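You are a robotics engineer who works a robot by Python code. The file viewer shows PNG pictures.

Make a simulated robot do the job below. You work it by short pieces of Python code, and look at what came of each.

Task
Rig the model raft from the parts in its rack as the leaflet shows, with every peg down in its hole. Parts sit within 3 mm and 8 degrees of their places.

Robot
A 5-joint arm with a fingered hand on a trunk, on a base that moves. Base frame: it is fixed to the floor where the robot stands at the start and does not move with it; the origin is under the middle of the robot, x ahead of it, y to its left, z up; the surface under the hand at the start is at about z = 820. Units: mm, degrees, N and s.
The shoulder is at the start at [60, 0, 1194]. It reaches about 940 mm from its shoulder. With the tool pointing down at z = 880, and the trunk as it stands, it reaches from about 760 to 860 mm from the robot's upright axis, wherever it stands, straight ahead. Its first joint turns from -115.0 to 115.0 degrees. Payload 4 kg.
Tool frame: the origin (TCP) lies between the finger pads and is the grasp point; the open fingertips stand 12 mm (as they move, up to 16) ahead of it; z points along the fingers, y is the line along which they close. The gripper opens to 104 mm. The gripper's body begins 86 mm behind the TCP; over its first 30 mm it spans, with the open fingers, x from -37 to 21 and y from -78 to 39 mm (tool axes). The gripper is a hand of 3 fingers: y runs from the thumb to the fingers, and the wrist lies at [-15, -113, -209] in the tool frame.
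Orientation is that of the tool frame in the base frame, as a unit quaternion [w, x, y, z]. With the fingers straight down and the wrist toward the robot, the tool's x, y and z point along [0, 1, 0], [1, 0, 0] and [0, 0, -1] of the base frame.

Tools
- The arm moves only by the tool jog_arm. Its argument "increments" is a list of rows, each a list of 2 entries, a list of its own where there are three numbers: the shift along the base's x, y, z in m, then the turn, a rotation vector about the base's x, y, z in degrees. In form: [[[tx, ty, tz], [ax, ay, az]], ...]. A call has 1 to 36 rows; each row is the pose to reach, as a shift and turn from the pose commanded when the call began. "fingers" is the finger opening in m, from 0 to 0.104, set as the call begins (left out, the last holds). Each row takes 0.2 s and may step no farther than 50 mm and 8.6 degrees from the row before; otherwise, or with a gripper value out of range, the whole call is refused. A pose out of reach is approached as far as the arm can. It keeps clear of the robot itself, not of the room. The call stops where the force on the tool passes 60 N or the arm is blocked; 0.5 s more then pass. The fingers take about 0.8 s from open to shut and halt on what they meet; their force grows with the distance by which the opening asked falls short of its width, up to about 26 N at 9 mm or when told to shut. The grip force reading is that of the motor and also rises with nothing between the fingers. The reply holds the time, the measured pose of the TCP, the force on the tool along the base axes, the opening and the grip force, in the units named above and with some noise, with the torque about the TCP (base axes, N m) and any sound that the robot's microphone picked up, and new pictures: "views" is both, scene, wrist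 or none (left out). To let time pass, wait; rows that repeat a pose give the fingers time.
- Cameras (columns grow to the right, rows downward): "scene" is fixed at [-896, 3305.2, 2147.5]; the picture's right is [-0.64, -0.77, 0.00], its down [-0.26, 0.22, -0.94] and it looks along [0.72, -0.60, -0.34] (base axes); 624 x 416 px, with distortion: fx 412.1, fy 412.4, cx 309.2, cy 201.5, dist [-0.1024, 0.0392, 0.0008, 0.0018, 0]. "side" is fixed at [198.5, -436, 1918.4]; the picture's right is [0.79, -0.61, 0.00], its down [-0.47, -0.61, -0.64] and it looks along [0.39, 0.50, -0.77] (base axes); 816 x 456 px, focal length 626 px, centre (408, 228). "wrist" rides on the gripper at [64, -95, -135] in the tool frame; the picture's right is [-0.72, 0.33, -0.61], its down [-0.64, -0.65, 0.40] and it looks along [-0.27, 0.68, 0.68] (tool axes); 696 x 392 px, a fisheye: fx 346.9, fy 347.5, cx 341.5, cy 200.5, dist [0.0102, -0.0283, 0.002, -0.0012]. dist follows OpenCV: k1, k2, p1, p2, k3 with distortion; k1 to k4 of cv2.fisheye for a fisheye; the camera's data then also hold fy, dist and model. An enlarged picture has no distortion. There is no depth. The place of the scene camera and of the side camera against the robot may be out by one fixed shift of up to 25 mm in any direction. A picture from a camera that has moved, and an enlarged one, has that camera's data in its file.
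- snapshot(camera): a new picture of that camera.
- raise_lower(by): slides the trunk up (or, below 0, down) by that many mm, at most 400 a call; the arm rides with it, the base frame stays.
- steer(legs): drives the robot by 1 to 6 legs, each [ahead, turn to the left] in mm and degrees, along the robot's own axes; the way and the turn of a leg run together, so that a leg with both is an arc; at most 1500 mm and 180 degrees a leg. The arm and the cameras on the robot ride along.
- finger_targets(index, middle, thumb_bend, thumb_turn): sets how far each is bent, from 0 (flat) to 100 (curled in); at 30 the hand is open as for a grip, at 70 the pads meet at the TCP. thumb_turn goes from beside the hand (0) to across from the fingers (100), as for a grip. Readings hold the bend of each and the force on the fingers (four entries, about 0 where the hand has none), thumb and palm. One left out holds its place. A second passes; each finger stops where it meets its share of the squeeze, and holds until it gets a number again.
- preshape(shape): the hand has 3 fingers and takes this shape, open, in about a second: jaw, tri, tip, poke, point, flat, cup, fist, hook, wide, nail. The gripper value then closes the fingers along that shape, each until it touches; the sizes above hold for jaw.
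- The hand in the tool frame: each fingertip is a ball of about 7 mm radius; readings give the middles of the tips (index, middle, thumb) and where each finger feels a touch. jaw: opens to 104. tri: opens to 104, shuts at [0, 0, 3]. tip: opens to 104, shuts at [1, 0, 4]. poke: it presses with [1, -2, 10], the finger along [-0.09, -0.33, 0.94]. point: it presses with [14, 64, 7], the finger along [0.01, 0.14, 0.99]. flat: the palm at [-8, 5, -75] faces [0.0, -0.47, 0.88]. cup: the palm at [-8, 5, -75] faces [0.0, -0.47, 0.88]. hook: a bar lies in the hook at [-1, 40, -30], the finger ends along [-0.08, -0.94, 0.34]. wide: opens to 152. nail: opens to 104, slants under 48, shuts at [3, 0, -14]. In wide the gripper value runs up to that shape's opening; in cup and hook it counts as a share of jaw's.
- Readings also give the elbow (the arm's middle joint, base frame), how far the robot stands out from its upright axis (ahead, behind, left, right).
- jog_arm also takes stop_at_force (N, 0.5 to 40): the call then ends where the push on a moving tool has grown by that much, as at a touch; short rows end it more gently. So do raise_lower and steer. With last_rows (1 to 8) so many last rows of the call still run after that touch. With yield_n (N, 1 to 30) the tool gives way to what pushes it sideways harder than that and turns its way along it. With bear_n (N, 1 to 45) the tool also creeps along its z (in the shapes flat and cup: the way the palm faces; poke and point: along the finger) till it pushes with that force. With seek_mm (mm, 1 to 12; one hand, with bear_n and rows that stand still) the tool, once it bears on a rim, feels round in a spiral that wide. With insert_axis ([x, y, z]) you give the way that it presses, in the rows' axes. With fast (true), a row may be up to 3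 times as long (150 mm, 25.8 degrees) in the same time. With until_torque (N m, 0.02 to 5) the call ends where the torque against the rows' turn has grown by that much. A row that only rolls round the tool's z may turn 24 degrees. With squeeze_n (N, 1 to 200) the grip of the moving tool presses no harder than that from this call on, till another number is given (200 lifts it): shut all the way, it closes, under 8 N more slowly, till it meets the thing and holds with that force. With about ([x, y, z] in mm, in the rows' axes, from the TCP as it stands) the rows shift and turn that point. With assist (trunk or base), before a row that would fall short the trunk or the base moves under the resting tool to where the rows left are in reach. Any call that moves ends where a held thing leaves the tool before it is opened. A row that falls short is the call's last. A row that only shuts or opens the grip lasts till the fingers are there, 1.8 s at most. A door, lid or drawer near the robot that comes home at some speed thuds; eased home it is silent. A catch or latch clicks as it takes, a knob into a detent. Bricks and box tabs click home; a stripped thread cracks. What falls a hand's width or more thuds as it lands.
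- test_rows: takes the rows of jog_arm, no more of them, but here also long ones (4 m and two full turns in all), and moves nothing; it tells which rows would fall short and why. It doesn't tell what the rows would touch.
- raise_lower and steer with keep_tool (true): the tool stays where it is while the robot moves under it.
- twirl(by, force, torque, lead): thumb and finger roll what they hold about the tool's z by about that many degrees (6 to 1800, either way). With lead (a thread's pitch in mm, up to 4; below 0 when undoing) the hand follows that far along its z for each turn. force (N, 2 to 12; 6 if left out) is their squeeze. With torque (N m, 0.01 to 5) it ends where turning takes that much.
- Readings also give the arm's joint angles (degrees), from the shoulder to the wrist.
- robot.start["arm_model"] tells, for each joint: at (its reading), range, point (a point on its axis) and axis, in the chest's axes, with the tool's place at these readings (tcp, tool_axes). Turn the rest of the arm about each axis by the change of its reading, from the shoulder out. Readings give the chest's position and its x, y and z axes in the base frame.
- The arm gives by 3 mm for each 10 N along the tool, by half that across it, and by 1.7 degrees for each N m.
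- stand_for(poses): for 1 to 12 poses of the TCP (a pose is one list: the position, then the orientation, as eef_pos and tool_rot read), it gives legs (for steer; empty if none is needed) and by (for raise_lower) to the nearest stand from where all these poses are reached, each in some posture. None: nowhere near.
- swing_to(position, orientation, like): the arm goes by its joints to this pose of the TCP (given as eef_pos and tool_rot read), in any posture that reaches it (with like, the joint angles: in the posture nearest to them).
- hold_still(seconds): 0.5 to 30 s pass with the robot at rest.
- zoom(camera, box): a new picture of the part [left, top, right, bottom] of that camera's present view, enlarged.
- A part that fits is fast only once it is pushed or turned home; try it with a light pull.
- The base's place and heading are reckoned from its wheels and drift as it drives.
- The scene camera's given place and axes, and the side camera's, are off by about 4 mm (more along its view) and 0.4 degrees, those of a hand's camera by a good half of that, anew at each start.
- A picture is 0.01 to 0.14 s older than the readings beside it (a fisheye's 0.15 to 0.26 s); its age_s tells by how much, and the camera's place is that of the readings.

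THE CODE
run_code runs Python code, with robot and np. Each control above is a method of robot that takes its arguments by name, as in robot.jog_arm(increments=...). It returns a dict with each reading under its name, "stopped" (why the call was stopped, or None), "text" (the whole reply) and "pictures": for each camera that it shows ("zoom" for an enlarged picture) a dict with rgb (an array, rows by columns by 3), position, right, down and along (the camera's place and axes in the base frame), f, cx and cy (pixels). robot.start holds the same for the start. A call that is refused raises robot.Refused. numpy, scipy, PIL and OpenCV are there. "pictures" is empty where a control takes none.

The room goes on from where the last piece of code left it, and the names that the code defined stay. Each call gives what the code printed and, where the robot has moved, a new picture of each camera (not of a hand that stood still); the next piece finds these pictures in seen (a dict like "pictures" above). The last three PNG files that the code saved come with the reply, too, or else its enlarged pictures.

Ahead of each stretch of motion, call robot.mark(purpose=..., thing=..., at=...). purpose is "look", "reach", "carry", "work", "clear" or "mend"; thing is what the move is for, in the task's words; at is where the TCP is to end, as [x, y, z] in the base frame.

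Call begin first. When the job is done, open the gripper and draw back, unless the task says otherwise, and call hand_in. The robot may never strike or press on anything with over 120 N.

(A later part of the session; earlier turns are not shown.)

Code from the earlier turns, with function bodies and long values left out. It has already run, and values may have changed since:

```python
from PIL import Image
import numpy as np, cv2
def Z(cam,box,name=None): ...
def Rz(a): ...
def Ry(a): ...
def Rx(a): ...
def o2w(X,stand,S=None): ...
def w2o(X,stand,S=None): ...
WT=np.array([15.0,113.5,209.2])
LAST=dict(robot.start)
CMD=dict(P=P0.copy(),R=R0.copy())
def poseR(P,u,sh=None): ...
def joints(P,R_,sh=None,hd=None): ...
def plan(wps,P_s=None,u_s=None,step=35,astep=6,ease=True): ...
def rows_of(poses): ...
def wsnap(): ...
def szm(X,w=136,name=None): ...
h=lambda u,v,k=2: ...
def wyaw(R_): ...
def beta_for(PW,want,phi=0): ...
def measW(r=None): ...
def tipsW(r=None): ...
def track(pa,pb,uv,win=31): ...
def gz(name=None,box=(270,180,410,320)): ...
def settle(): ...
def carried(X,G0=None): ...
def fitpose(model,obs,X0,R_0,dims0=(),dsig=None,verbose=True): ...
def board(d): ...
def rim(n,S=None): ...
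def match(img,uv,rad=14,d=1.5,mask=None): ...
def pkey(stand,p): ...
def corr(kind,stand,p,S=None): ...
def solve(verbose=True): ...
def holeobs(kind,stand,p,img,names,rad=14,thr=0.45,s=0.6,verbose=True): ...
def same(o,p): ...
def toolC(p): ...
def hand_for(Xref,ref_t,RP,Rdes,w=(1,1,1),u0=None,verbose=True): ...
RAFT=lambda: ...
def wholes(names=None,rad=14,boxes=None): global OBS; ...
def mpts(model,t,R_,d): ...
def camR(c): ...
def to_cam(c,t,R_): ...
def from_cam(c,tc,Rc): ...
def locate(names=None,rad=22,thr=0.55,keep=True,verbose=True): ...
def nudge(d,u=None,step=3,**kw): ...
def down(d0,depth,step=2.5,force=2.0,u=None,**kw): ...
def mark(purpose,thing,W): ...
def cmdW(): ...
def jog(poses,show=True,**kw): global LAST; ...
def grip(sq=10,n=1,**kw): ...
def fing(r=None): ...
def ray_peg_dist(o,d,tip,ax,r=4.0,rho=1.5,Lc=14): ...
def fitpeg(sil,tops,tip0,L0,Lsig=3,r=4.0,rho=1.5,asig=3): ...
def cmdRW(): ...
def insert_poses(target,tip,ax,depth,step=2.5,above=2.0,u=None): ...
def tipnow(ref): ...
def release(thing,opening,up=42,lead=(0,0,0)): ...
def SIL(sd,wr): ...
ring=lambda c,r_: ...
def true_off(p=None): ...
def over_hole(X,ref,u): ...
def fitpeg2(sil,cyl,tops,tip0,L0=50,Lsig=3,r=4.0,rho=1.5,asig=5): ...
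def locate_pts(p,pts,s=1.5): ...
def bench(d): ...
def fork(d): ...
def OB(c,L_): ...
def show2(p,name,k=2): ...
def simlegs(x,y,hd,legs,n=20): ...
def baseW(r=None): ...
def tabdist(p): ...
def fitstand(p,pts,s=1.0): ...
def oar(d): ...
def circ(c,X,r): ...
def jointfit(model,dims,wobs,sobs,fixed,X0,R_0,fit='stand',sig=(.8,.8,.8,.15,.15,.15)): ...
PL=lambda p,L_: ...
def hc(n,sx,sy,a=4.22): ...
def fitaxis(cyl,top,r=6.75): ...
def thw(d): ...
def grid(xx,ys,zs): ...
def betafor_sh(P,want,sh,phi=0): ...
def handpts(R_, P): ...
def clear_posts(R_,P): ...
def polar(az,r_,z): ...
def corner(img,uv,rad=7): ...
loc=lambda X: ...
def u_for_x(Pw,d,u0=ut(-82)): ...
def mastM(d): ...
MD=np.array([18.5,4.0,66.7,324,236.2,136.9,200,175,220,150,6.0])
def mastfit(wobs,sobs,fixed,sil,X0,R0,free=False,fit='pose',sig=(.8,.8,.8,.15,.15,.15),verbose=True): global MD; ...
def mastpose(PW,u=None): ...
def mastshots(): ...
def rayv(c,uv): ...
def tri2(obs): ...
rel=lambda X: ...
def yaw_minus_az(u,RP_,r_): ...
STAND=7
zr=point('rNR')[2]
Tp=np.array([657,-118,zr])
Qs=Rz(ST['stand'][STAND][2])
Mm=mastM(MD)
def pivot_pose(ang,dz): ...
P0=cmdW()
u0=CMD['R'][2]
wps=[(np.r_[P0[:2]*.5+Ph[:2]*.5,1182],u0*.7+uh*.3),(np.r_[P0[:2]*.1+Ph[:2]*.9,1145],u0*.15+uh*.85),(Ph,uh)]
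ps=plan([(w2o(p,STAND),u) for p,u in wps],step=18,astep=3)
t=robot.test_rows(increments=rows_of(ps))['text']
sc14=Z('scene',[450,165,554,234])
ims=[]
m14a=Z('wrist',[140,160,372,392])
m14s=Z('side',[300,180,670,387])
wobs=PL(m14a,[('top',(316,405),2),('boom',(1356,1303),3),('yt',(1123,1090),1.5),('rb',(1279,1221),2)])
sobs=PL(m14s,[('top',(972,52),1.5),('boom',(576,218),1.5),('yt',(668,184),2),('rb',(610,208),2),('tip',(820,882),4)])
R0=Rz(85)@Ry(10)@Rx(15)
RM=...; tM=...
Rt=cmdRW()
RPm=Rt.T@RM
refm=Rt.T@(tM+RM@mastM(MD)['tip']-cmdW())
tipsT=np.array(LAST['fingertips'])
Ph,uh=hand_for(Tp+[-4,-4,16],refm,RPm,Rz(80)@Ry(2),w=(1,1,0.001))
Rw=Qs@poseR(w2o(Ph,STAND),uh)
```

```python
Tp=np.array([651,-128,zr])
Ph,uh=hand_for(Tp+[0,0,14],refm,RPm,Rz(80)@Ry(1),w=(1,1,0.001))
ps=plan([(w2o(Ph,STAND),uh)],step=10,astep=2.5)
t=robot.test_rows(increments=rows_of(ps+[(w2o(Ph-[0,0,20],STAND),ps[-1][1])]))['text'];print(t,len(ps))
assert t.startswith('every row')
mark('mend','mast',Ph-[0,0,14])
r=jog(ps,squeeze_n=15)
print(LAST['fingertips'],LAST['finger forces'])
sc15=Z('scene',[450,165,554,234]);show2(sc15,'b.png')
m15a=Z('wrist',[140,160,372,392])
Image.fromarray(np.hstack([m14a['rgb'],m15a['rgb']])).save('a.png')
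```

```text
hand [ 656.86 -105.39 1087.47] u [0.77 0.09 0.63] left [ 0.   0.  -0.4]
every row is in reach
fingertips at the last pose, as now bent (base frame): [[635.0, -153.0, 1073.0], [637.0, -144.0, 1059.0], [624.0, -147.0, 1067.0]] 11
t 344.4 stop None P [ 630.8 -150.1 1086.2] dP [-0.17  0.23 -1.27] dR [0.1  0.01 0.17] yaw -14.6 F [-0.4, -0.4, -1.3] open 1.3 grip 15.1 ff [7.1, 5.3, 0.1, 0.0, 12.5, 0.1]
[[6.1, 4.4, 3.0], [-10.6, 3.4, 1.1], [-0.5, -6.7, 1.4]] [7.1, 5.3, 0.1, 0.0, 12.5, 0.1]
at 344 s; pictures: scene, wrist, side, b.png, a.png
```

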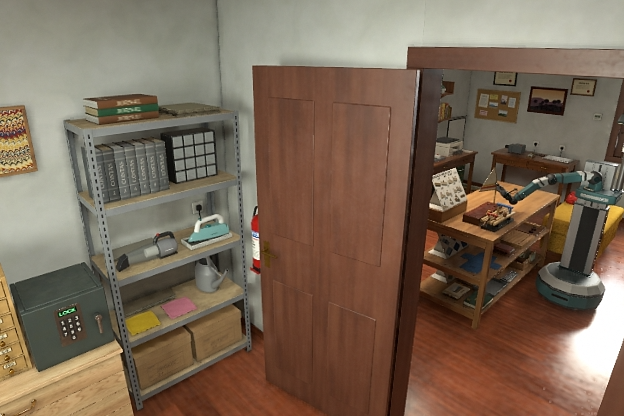

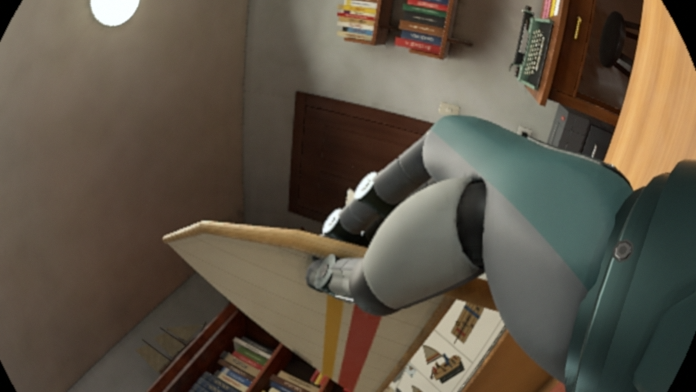

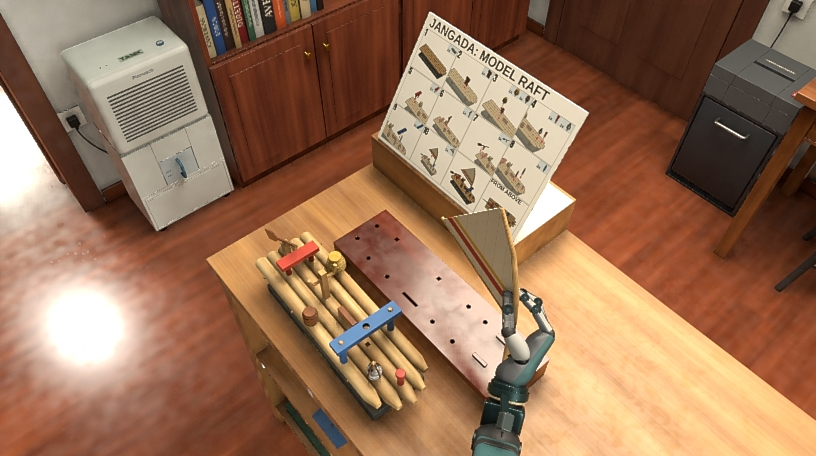

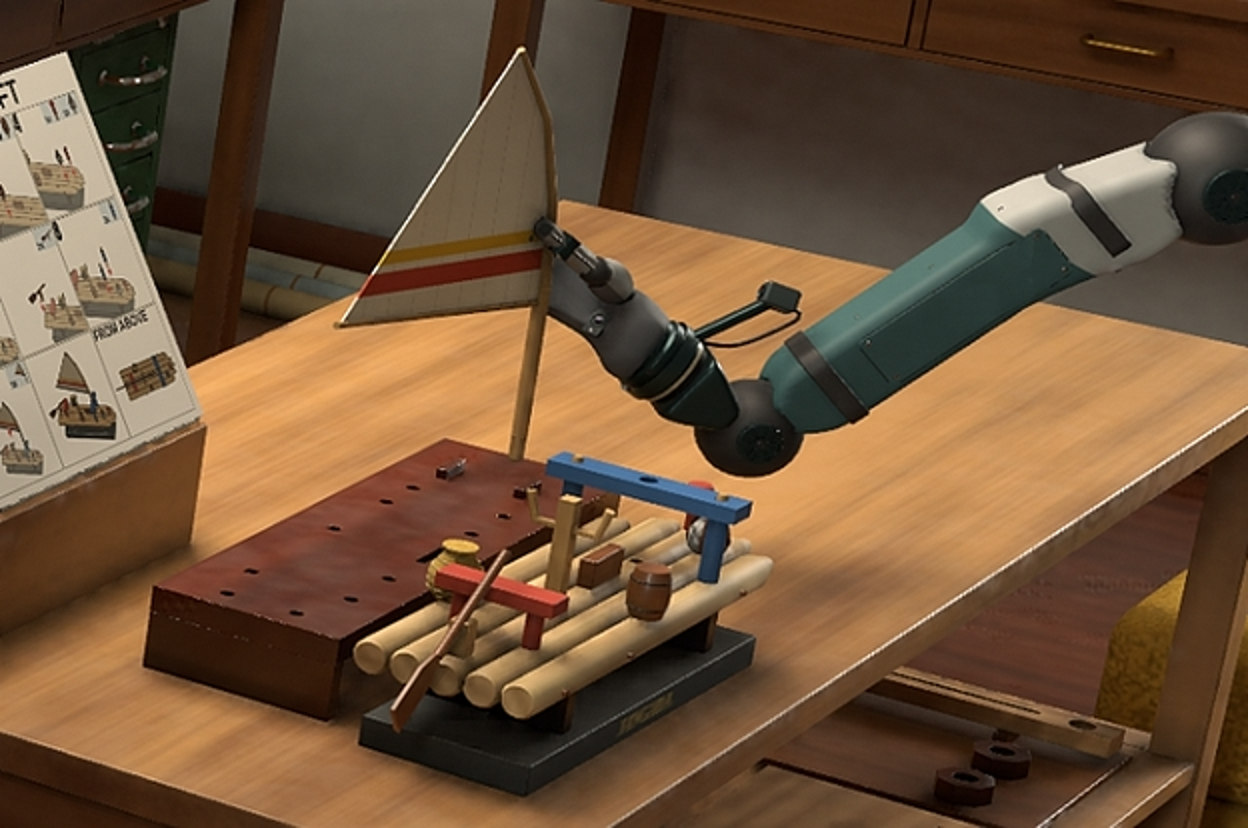

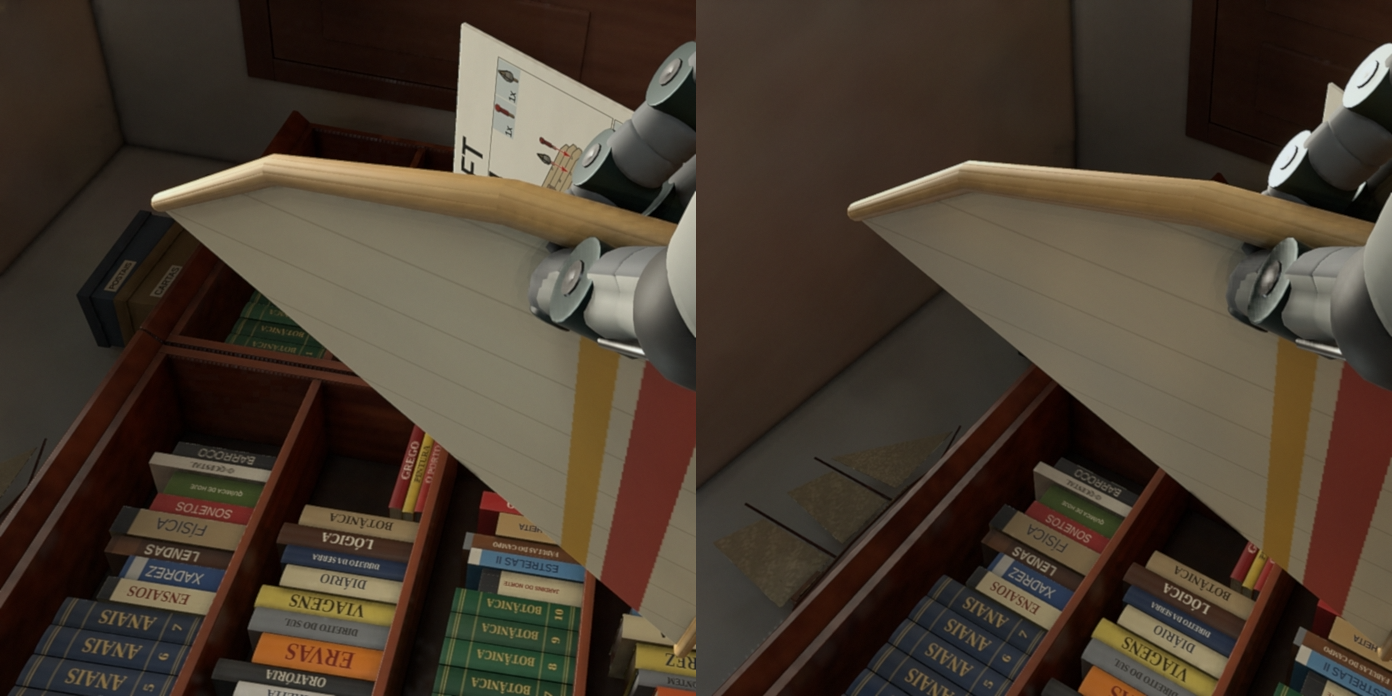

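```python
r=down([0,0,-4],19,step=2.5,force=2.0)
assert r['stopped']
piv_t=np.array([-0.5,-2.0,1.0]);PIVW=cmdW()+cmdRW()@piv_t
u_s=CMD['R'][2].copy();a0=np.degrees(np.arctan2(u_s[2],u_s[0]));print(a0,u_s)
def pivot_pose(ang,dz):
    a=np.radians(a0-ang);uy=u_s[1]+(0.02-u_s[1])*min(ang/40,1);u=np.array([np.cos(a),0,np.sin(a)])*np.sqrt(1-uy**2)+[0,uy,0];P=PIVW.copy()
    for i in range(5): Rr=poseR(w2o(P,STAND),u);P=PIVW+[0,0,dz]-Qs@Rr@piv_t
    return w2o(P,STAND),Rr
ps=[pivot_pose(0,-0.8)]+[pivot_pose(a,-0.8-a*0.045) for a in [1.5,4,7,10,13,16,19,22,25,27.5,29,30]]
r=jog(ps)
print(cmdW(),LAST['fingertips'],LAST['finger forces'])
sc16=Z('scene',[450,165,554,234]);show2(sc16,'b.png')
```

```text
t 346.1 stop stopped in row 6: the force on the tool changed by as much as was asked; the commanded pose now lies on the row's line, as far along as the tool got P [ 630.5 -151.3 1075.7] dP [-0.47 -0.97  0.  ] dR [0.22 0.03 0.08] yaw -14.8 F [0.1, -0.6, 1.0] open 1.2 grip 14.9 ff [7.1, 4.6, 0.0, 0.0, 11.8, 0.0]
39.40477793292122 [0.77 0.09 0.63]
t 349.2 stop None P [ 630.4 -151.5 1073.6] dP [-0.4  -1.05 -0.41] dR [0.25 0.03 0.07] yaw -19.9 F [1.2, 0.4, 3.8] open 0.7 grip 14.5 ff [7.3, 4.9, 0.1, 0.0, 12.1, 0.0]
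[ 656.7  -105.51 1074.01] [[6.1, 3.5, 3.2], [-12.5, 4.6, 1.8], [0.1, -6.5, 1.9]] [7.3, 4.9, 0.1, 0.0, 12.1, 0.0]
at 349 s; pictures: scene, wrist, side, b.png
```

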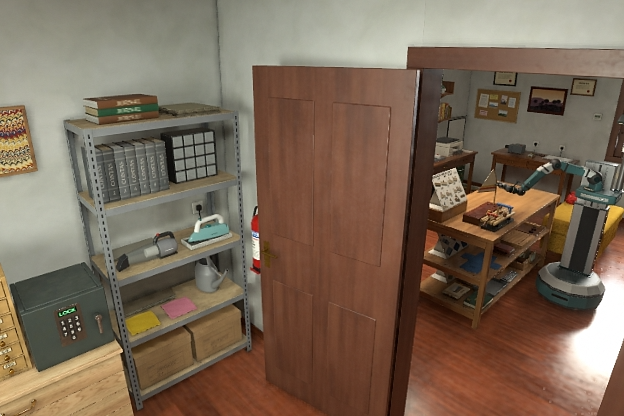

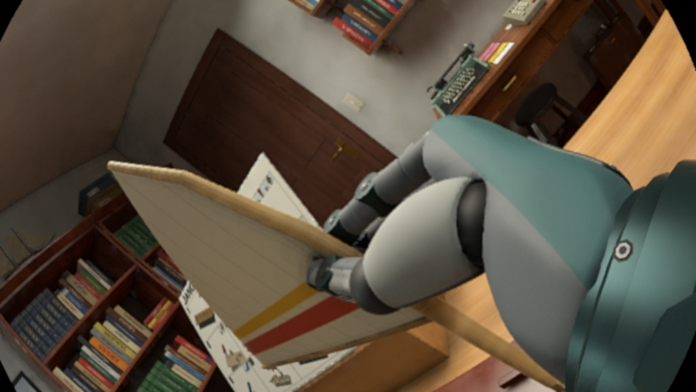

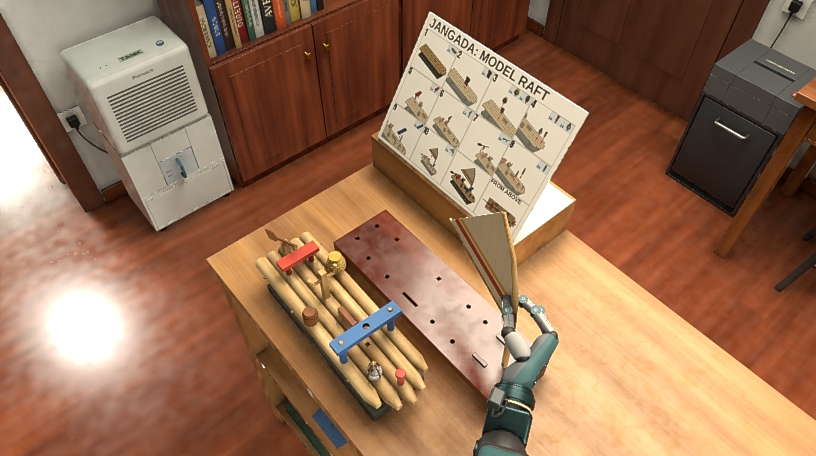

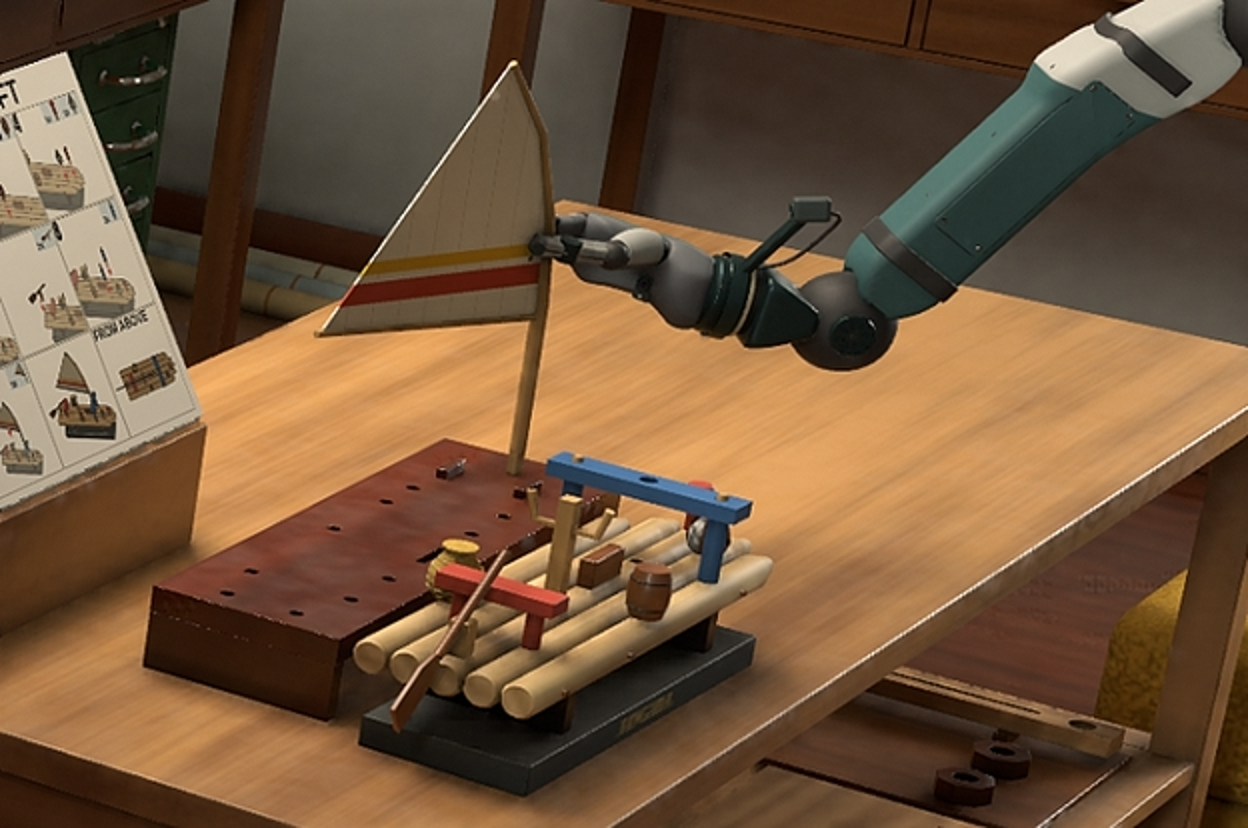

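```python
ps=[pivot_pose(a,-2.15-(a-30)*0.035) for a in [31.5,34,37,40,43,46,49,52,55,57.5,59,60]]
r=jog(ps)
print(cmdW(),LAST['fingertips'],LAST['finger forces'])
m17w=wsnap();sc17=Z('scene',[450,165,554,234])
mark('carry','mast',[476.7,64.6,908.2+168])
Pc=cmdW();uc=CMD['R'][2].copy()
ps=[(w2o(Pc+[0,0,z],STAND),poseR(w2o(Pc+[0,0,z],STAND),uc)) for z in [1,3,7,13,21,29,35,38]]
r=jog(ps);settle()
print(cmdW(),LAST['fingertips'],LAST['finger forces'],LAST['mean force'])
m18c=Z('wrist',[380,222,550,392]);show2(m18c,'a.png')
m18a=Z('wrist',[50,50,350,350]);show2(m18a,'b.png')
m18s=Z('side',[400,170,600,282]);show2(m18s,'c.png')
```

```text
t 352.1 stop None P [ 630.  -151.1 1073.9] dP [-0.95 -0.99  0.48] dR [0.09 0.09 0.  ] yaw -18.2 F [0.5, 1.8, 3.6] open 0.2 grip 14.6 ff [7.1, 5.4, 0.1, 0.0, 12.3, 0.0]
[ 656.83 -105.17 1073.42] [[6.1, 3.5, 3.2], [-12.3, 5.0, 1.8], [-1.2, -7.0, 2.1]] [7.1, 5.4, 0.1, 0.0, 12.3, 0.0]
t 353.9 stop None P [ 631.2 -150.6 1110. ] dP [ 0.25 -0.49 -1.42] dR [-0.07 -0.02 -0.1 ] yaw -18.3 F [-0.3, 0.8, -0.4] open 1.2 grip 15.3 ff [6.8, 5.6, 0.0, 0.1, 12.5, 0.0]
[ 656.83 -105.17 1111.42] [[5.5, 3.7, 2.9], [-12.4, 4.5, 2.3], [-1.6, -7.5, 2.2]] [6.7, 5.5, 0.0, 0.0, 12.6, 0.1] [0.16, -0.3, -1.11]
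at 354 s; pictures: scene, wrist, side, a.png, b.png, c.png
```

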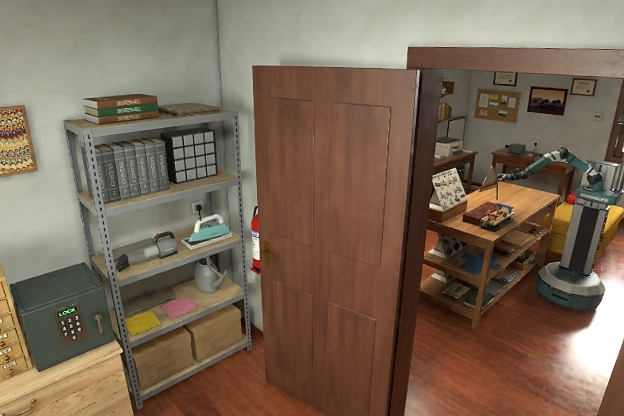

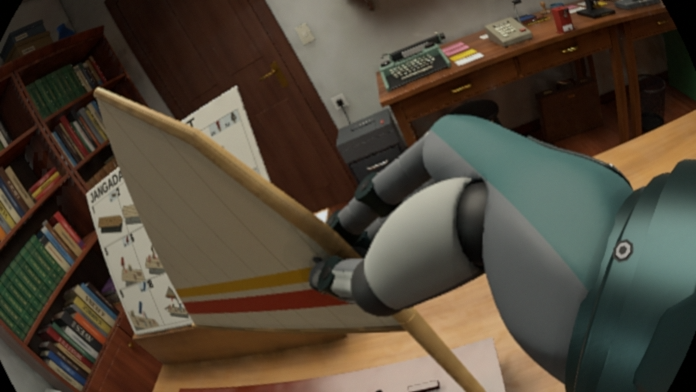

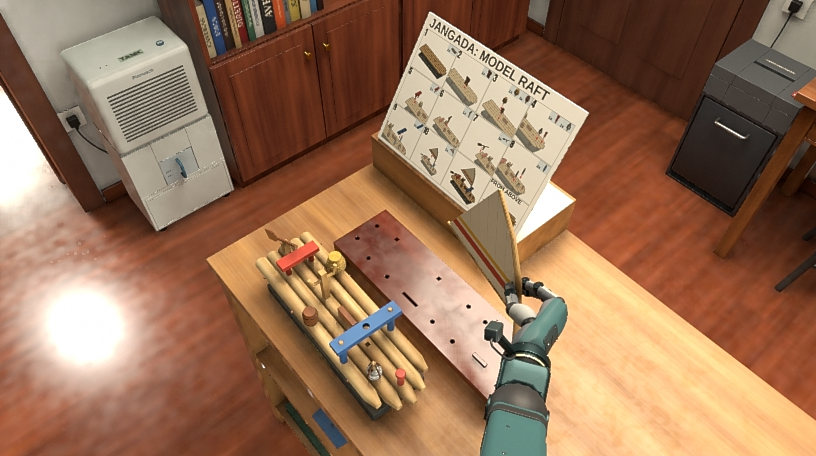

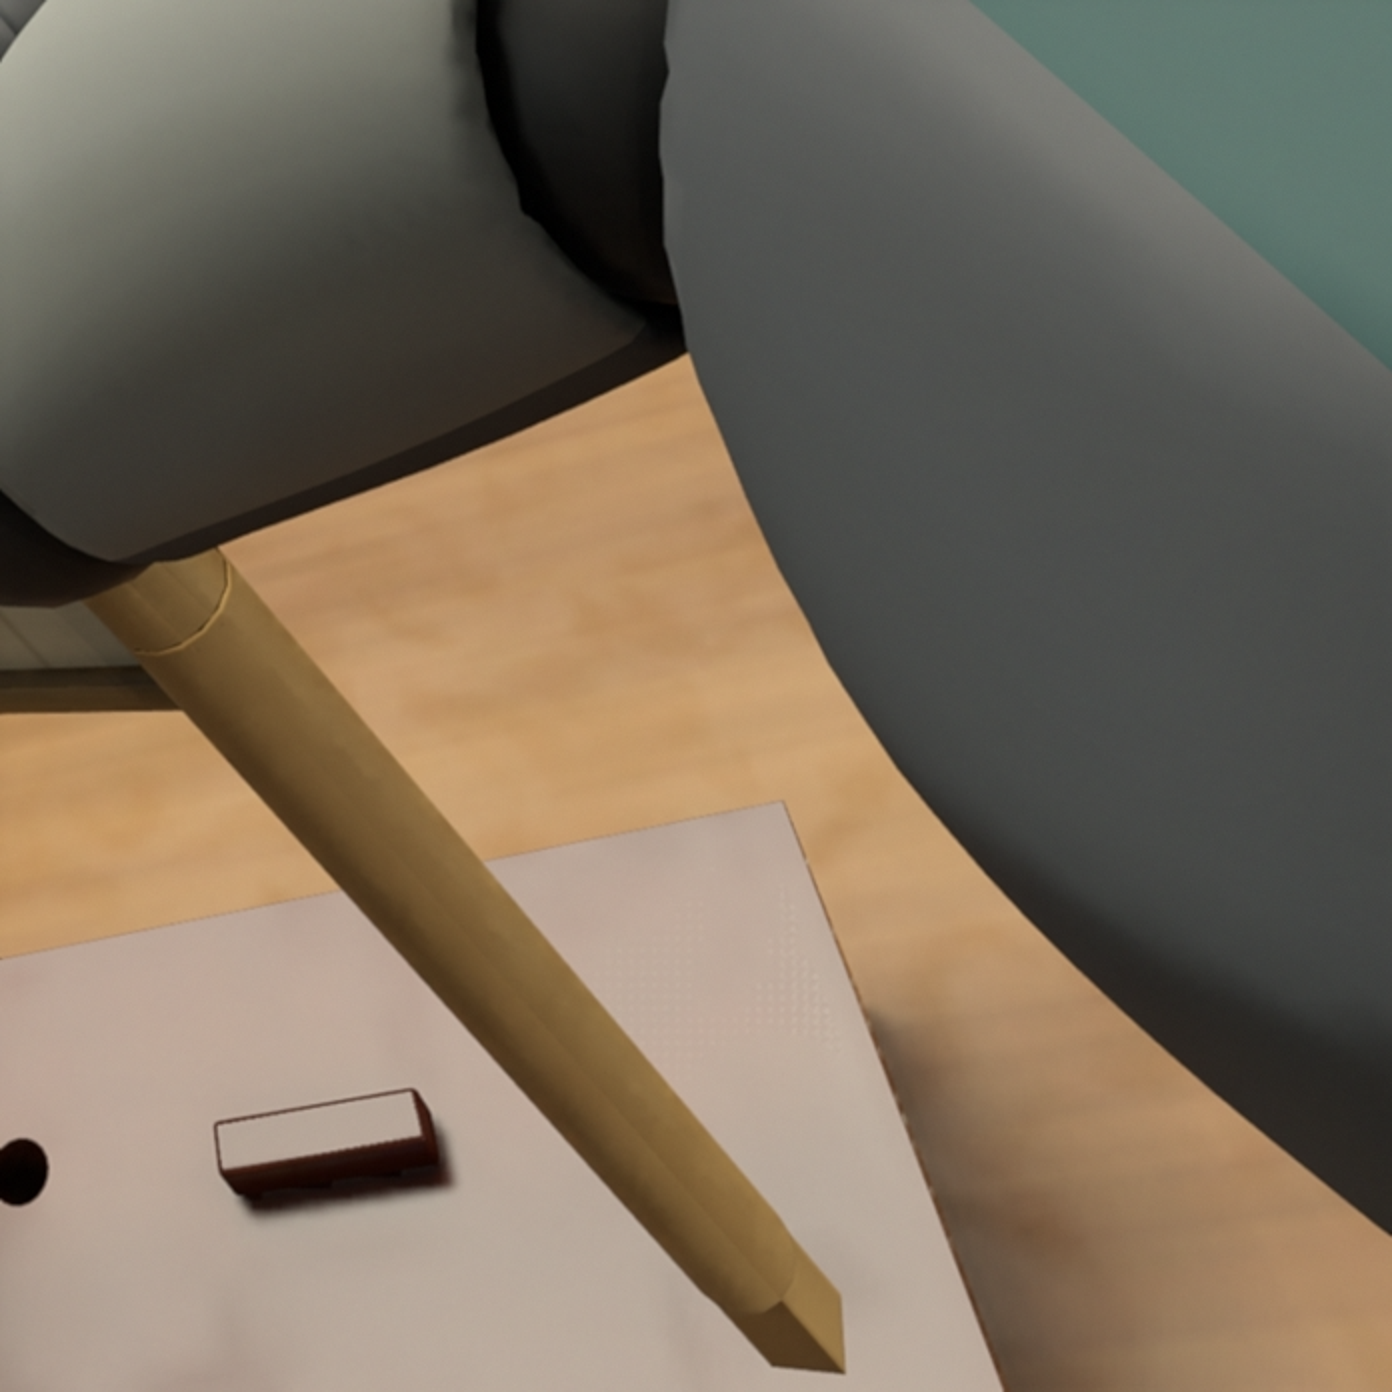

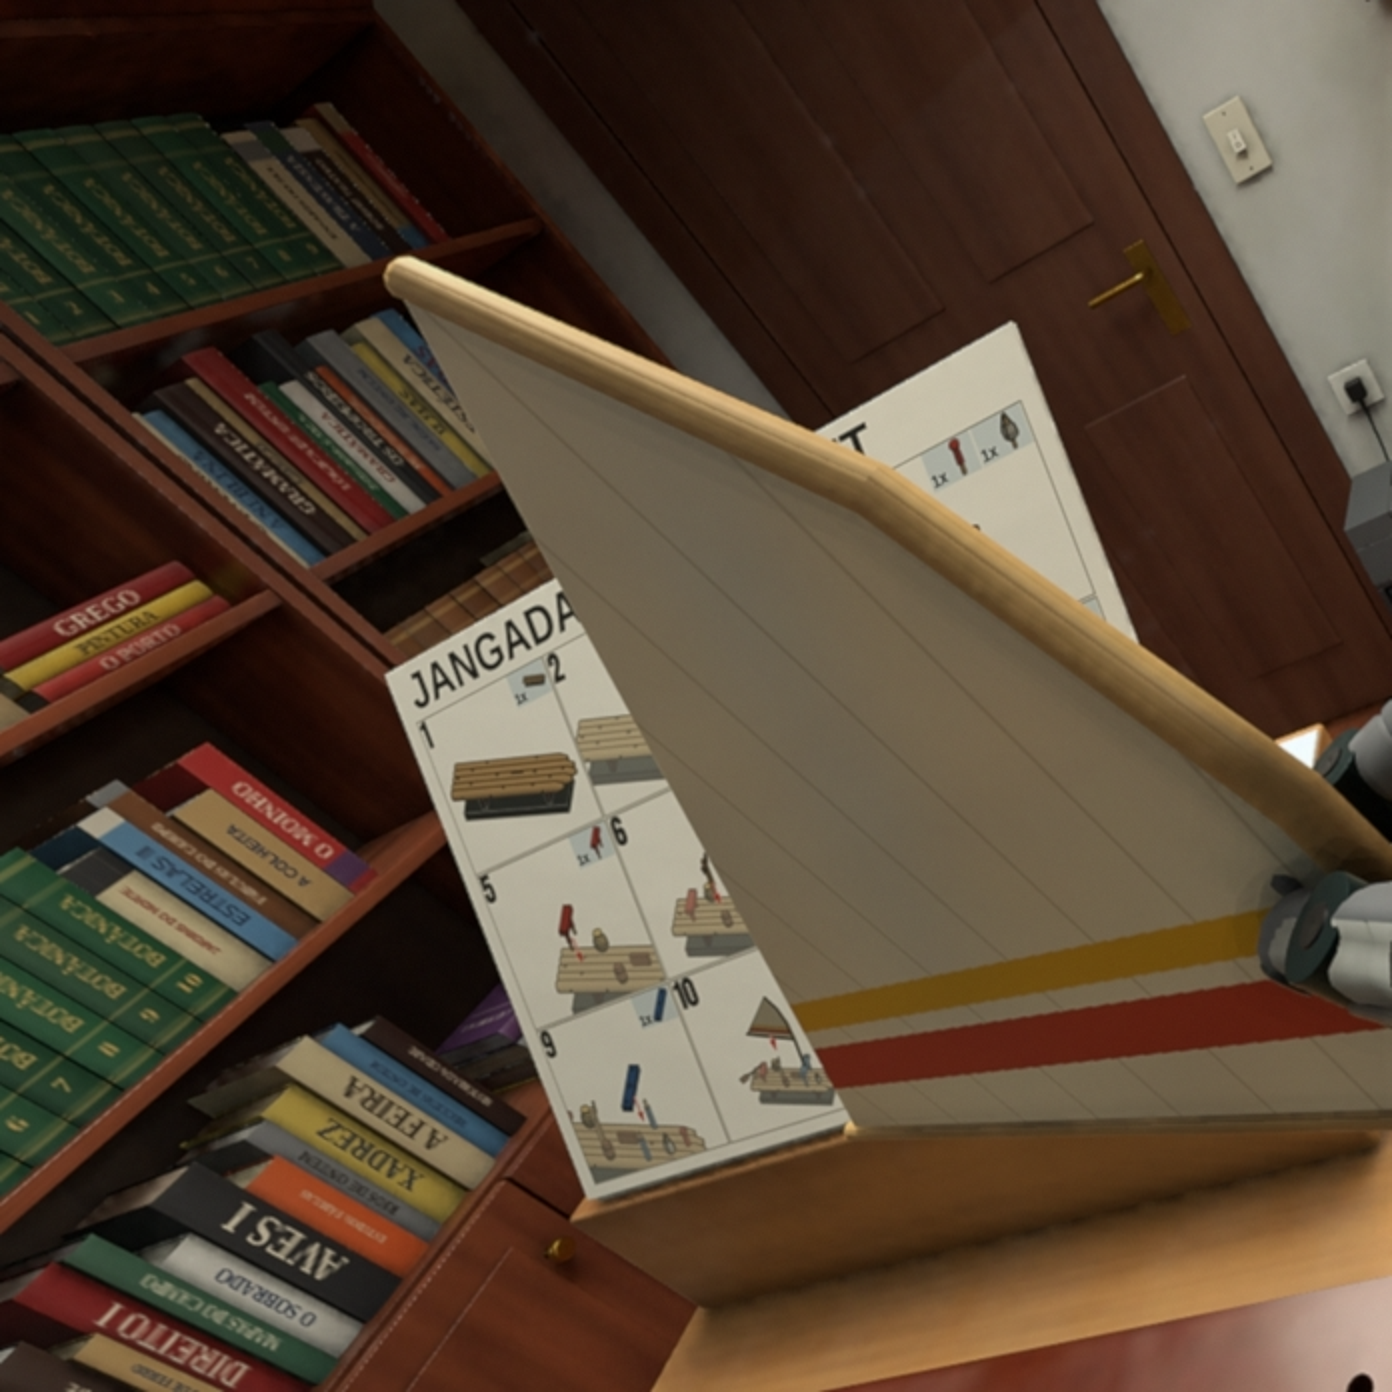

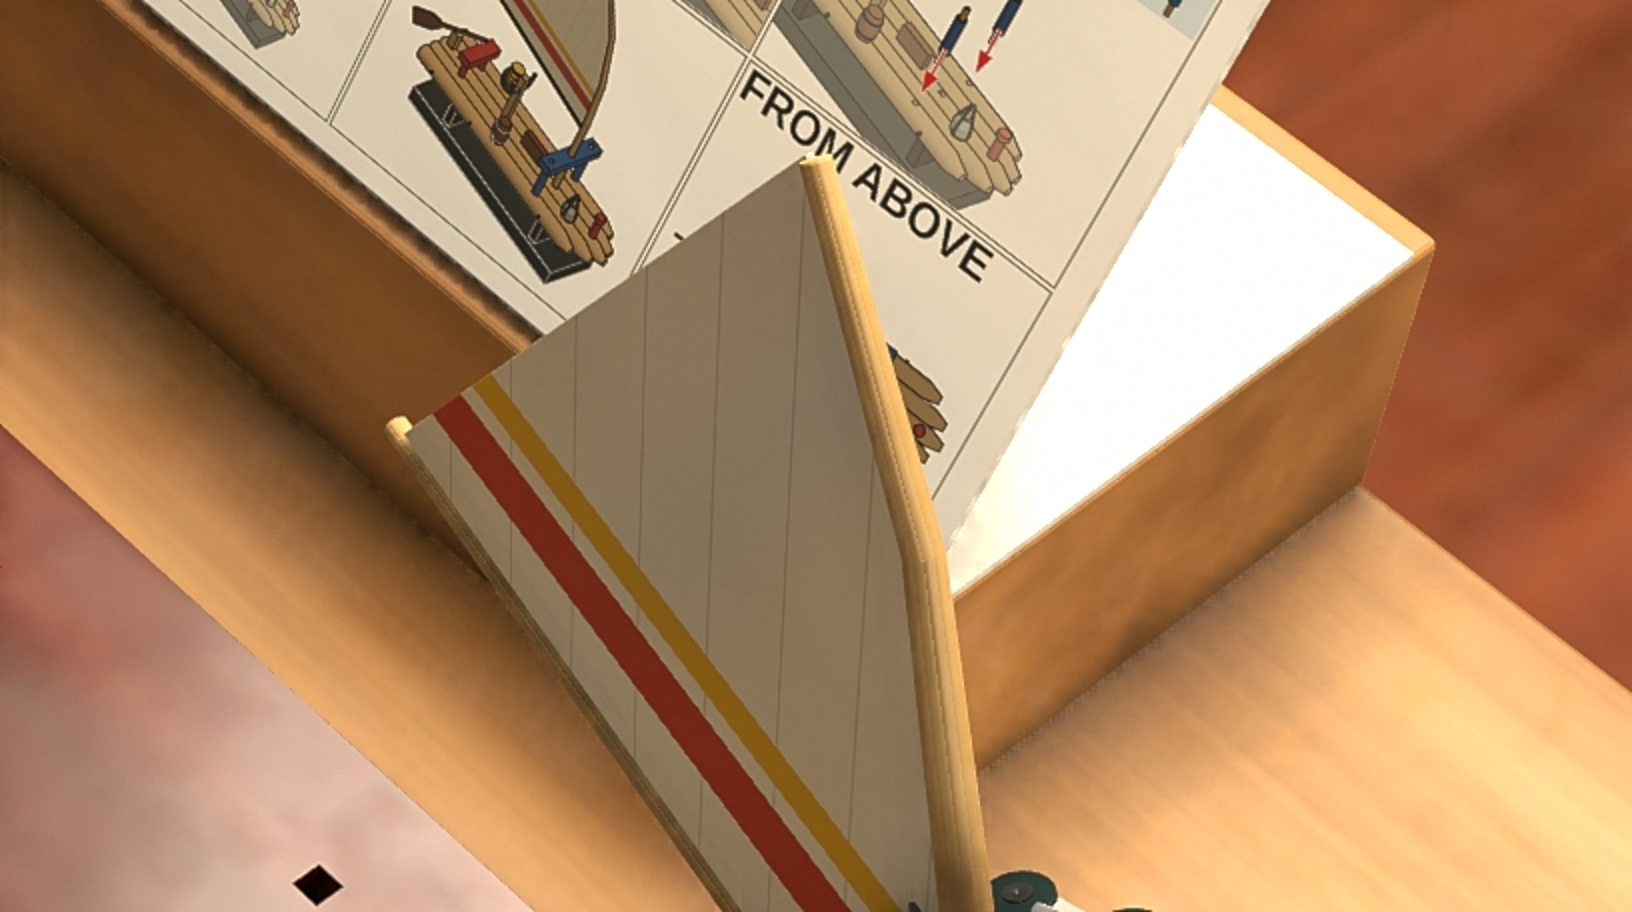

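```python
wobs=PL(m18c,[('mm',(840,1297),1.5),('mp',(845,1373),1.5),('pp',(772,1365),1.5)])+PL(m18a,[('top',(401,278),2),('boom',(851,1131),3),('yt',(790,1004),1.5),('rb',(833,1089),1.5)])
sobs=PL(m18s,[('top',(816,161),2),('boom',(396,422),2),('yt',(489,373),2),('rb',(433,411),2)])
silw=[(m18c,'wrist',u) for u in [(240,573),(775,1212),(185,709),(705,1290)]]
fixed=PL(m18c,[('rp2',(20,1171),2),('rFR',(783,801),1.5)])
R0=Rz(75)@Ry(8)
tM,RM=mastfit(wobs,sobs,fixed,silw,cmdW()-R0@[20,0,170],R0,fit='pose')
Rt=cmdRW();RPm=Rt.T@RM;refm=Rt.T@(tM+RM@mastM(MD)['tip']-cmdW());print(RPm,refm,true_off(m18a))
tipsT=np.array(LAST['fingertips'])
print('tips in mast frame',(cmdW()+tipsT@Rt.T-tM)@RM)
Ph,uh=hand_for(np.array([477.7,44.6,985.]),refm,RPm,Rz(91.7),w=(1,1,0.001))
```

```text
t [ 642.5  -151.4   945.17] rot [ 1.11 10.21 77.6 ] sd [0.47 0.37 0.69 0.14 0.17 0.14] cam [ 0.36 -0.4   0.09 -0.05 -0.01 -0.09] stand [12.48 40.2   3.1 ] rms 0.37 max 0.9
[ 0.4 -0.5  0.1 -0.3 -0.1 -0.6  0.2 -0.7  0.2 -0.2  0.4 -0.   0.3 -0.6  0.1 -0.1 -0.2  0.4  0.5 -0.3 -0.3  0.2 -0.6  0.5  0.4 -0.4 -0.1  0.1  0.4  0.2  0.
 -0.1  0.1 -0.2 -0.1 -0.9]
[[ 0.18  0.02  0.98]
 [-0.05 -1.    0.03]
 [ 0.98 -0.06 -0.18]] [-189.99   -5.63   16.35] (array([ 0.92, -1.51, -0.1 ]), array([ 0.07, -0.29, -1.42]))
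tips in mast frame [[ 21.65  -4.48 177.21]
 [ 17.78  -5.62 159.74]
 [ 20.24   6.59 170.02]]
hand [ 477.18   62.6  1174.93] u [ 0.98  0.03 -0.18] left [0.   0.   2.31]
at 354 s; pictures: none, as the robot has not moved
```

```python
Ph,uh=hand_for(np.array([479.5,12,993.]),refm,RPm,Rz(92)@Ry(-2),w=(1,1,0.001))
P0=cmdW();u0=CMD['R'][2]
wps=[(np.r_[P0[:2]*.8+Ph[:2]*.2,1152],u0*.6+uh*.4),(np.r_[P0[:2]*.45+Ph[:2]*.55,Ph[2]],u0*.15+uh*.85),(Ph,uh)]
ps=plan([(w2o(p,STAND),u) for p,u in wps],step=18,astep=2.5)
for P_,R_ in ps[::3]+ps[-1:]:
    Rw=Qs@R_;W=o2w(P_,STAND);tip=W+Rw@refm;print(np.round(W),'tip',np.round(tip),'boom',np.round(tip+Rw@RPm@(Mm['boom']-Mm['tip'])))
t=robot.test_rows(increments=rows_of(ps))['text'];print(t)
assert t.startswith('every row')
r=jog(ps);settle()
print(cmdW(),LAST['fingertips'],LAST['finger forces'],LAST['mean force'])
m19c=Z('wrist',[380,222,550,392]);show2(m19c,'a.png')
m19a=Z('wrist',[50,50,350,350]);show2(m19a,'b.png')
m19s=szm(np.array([[478,130,1240]]),220);show2(m19s,'c.png')
```

```text
hand [ 479.84   23.37 1183.44] u [ 0.99  0.03 -0.14] left [-0.   -0.   -0.01]
[ 653. -103. 1117.] tip [ 639. -150.  932.] boom [ 696.  101. 1044.]
[ 626.  -82. 1149.] tip [ 616. -118.  962.] boom [ 663.  127. 1091.]
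[ 590.  -57. 1174.] tip [585. -81. 985.] boom [ 618.  158. 1130.]
[ 551.  -28. 1183.] tip [548. -44. 993.] boom [ 566.  189. 1149.]
[ 510.    2. 1183.] tip [509. -11. 993.] boom [ 512.  220. 1154.]
[ 480.   23. 1183.] tip [480.  12. 993.] boom [ 472.  242. 1155.]
[ 480.   23. 1183.] tip [480.  12. 993.] boom [ 472.  242. 1155.]
every row is in reach
fingertips at the last pose, as now bent (base frame): [[465.0, -9.0, 1187.0], [465.0, -13.0, 1171.0], [454.0, -11.0, 1180.0]]
t 358.1 stop None P [ 459.3  -11.9 1182.6] dP [-1.87  0.29 -0.84] dR [ 0.13 -0.02  0.16] yaw -3.9 F [0.0, -0.4, -0.5] open 1.6 grip 14.8 ff [7.2, 5.3, 0.1, 0.0, 12.6, 0.0]
[ 479.84   23.37 1183.44] [[6.4, 4.0, 3.2], [-12.4, 4.5, 2.3], [-1.2, -7.2, 1.9]] [7.3, 5.3, 0.1, 0.0, 12.6, 0.0] [-0.22, -0.06, -0.6]
at 359 s; pictures: scene, wrist, side, a.png, b.png, c.png
```

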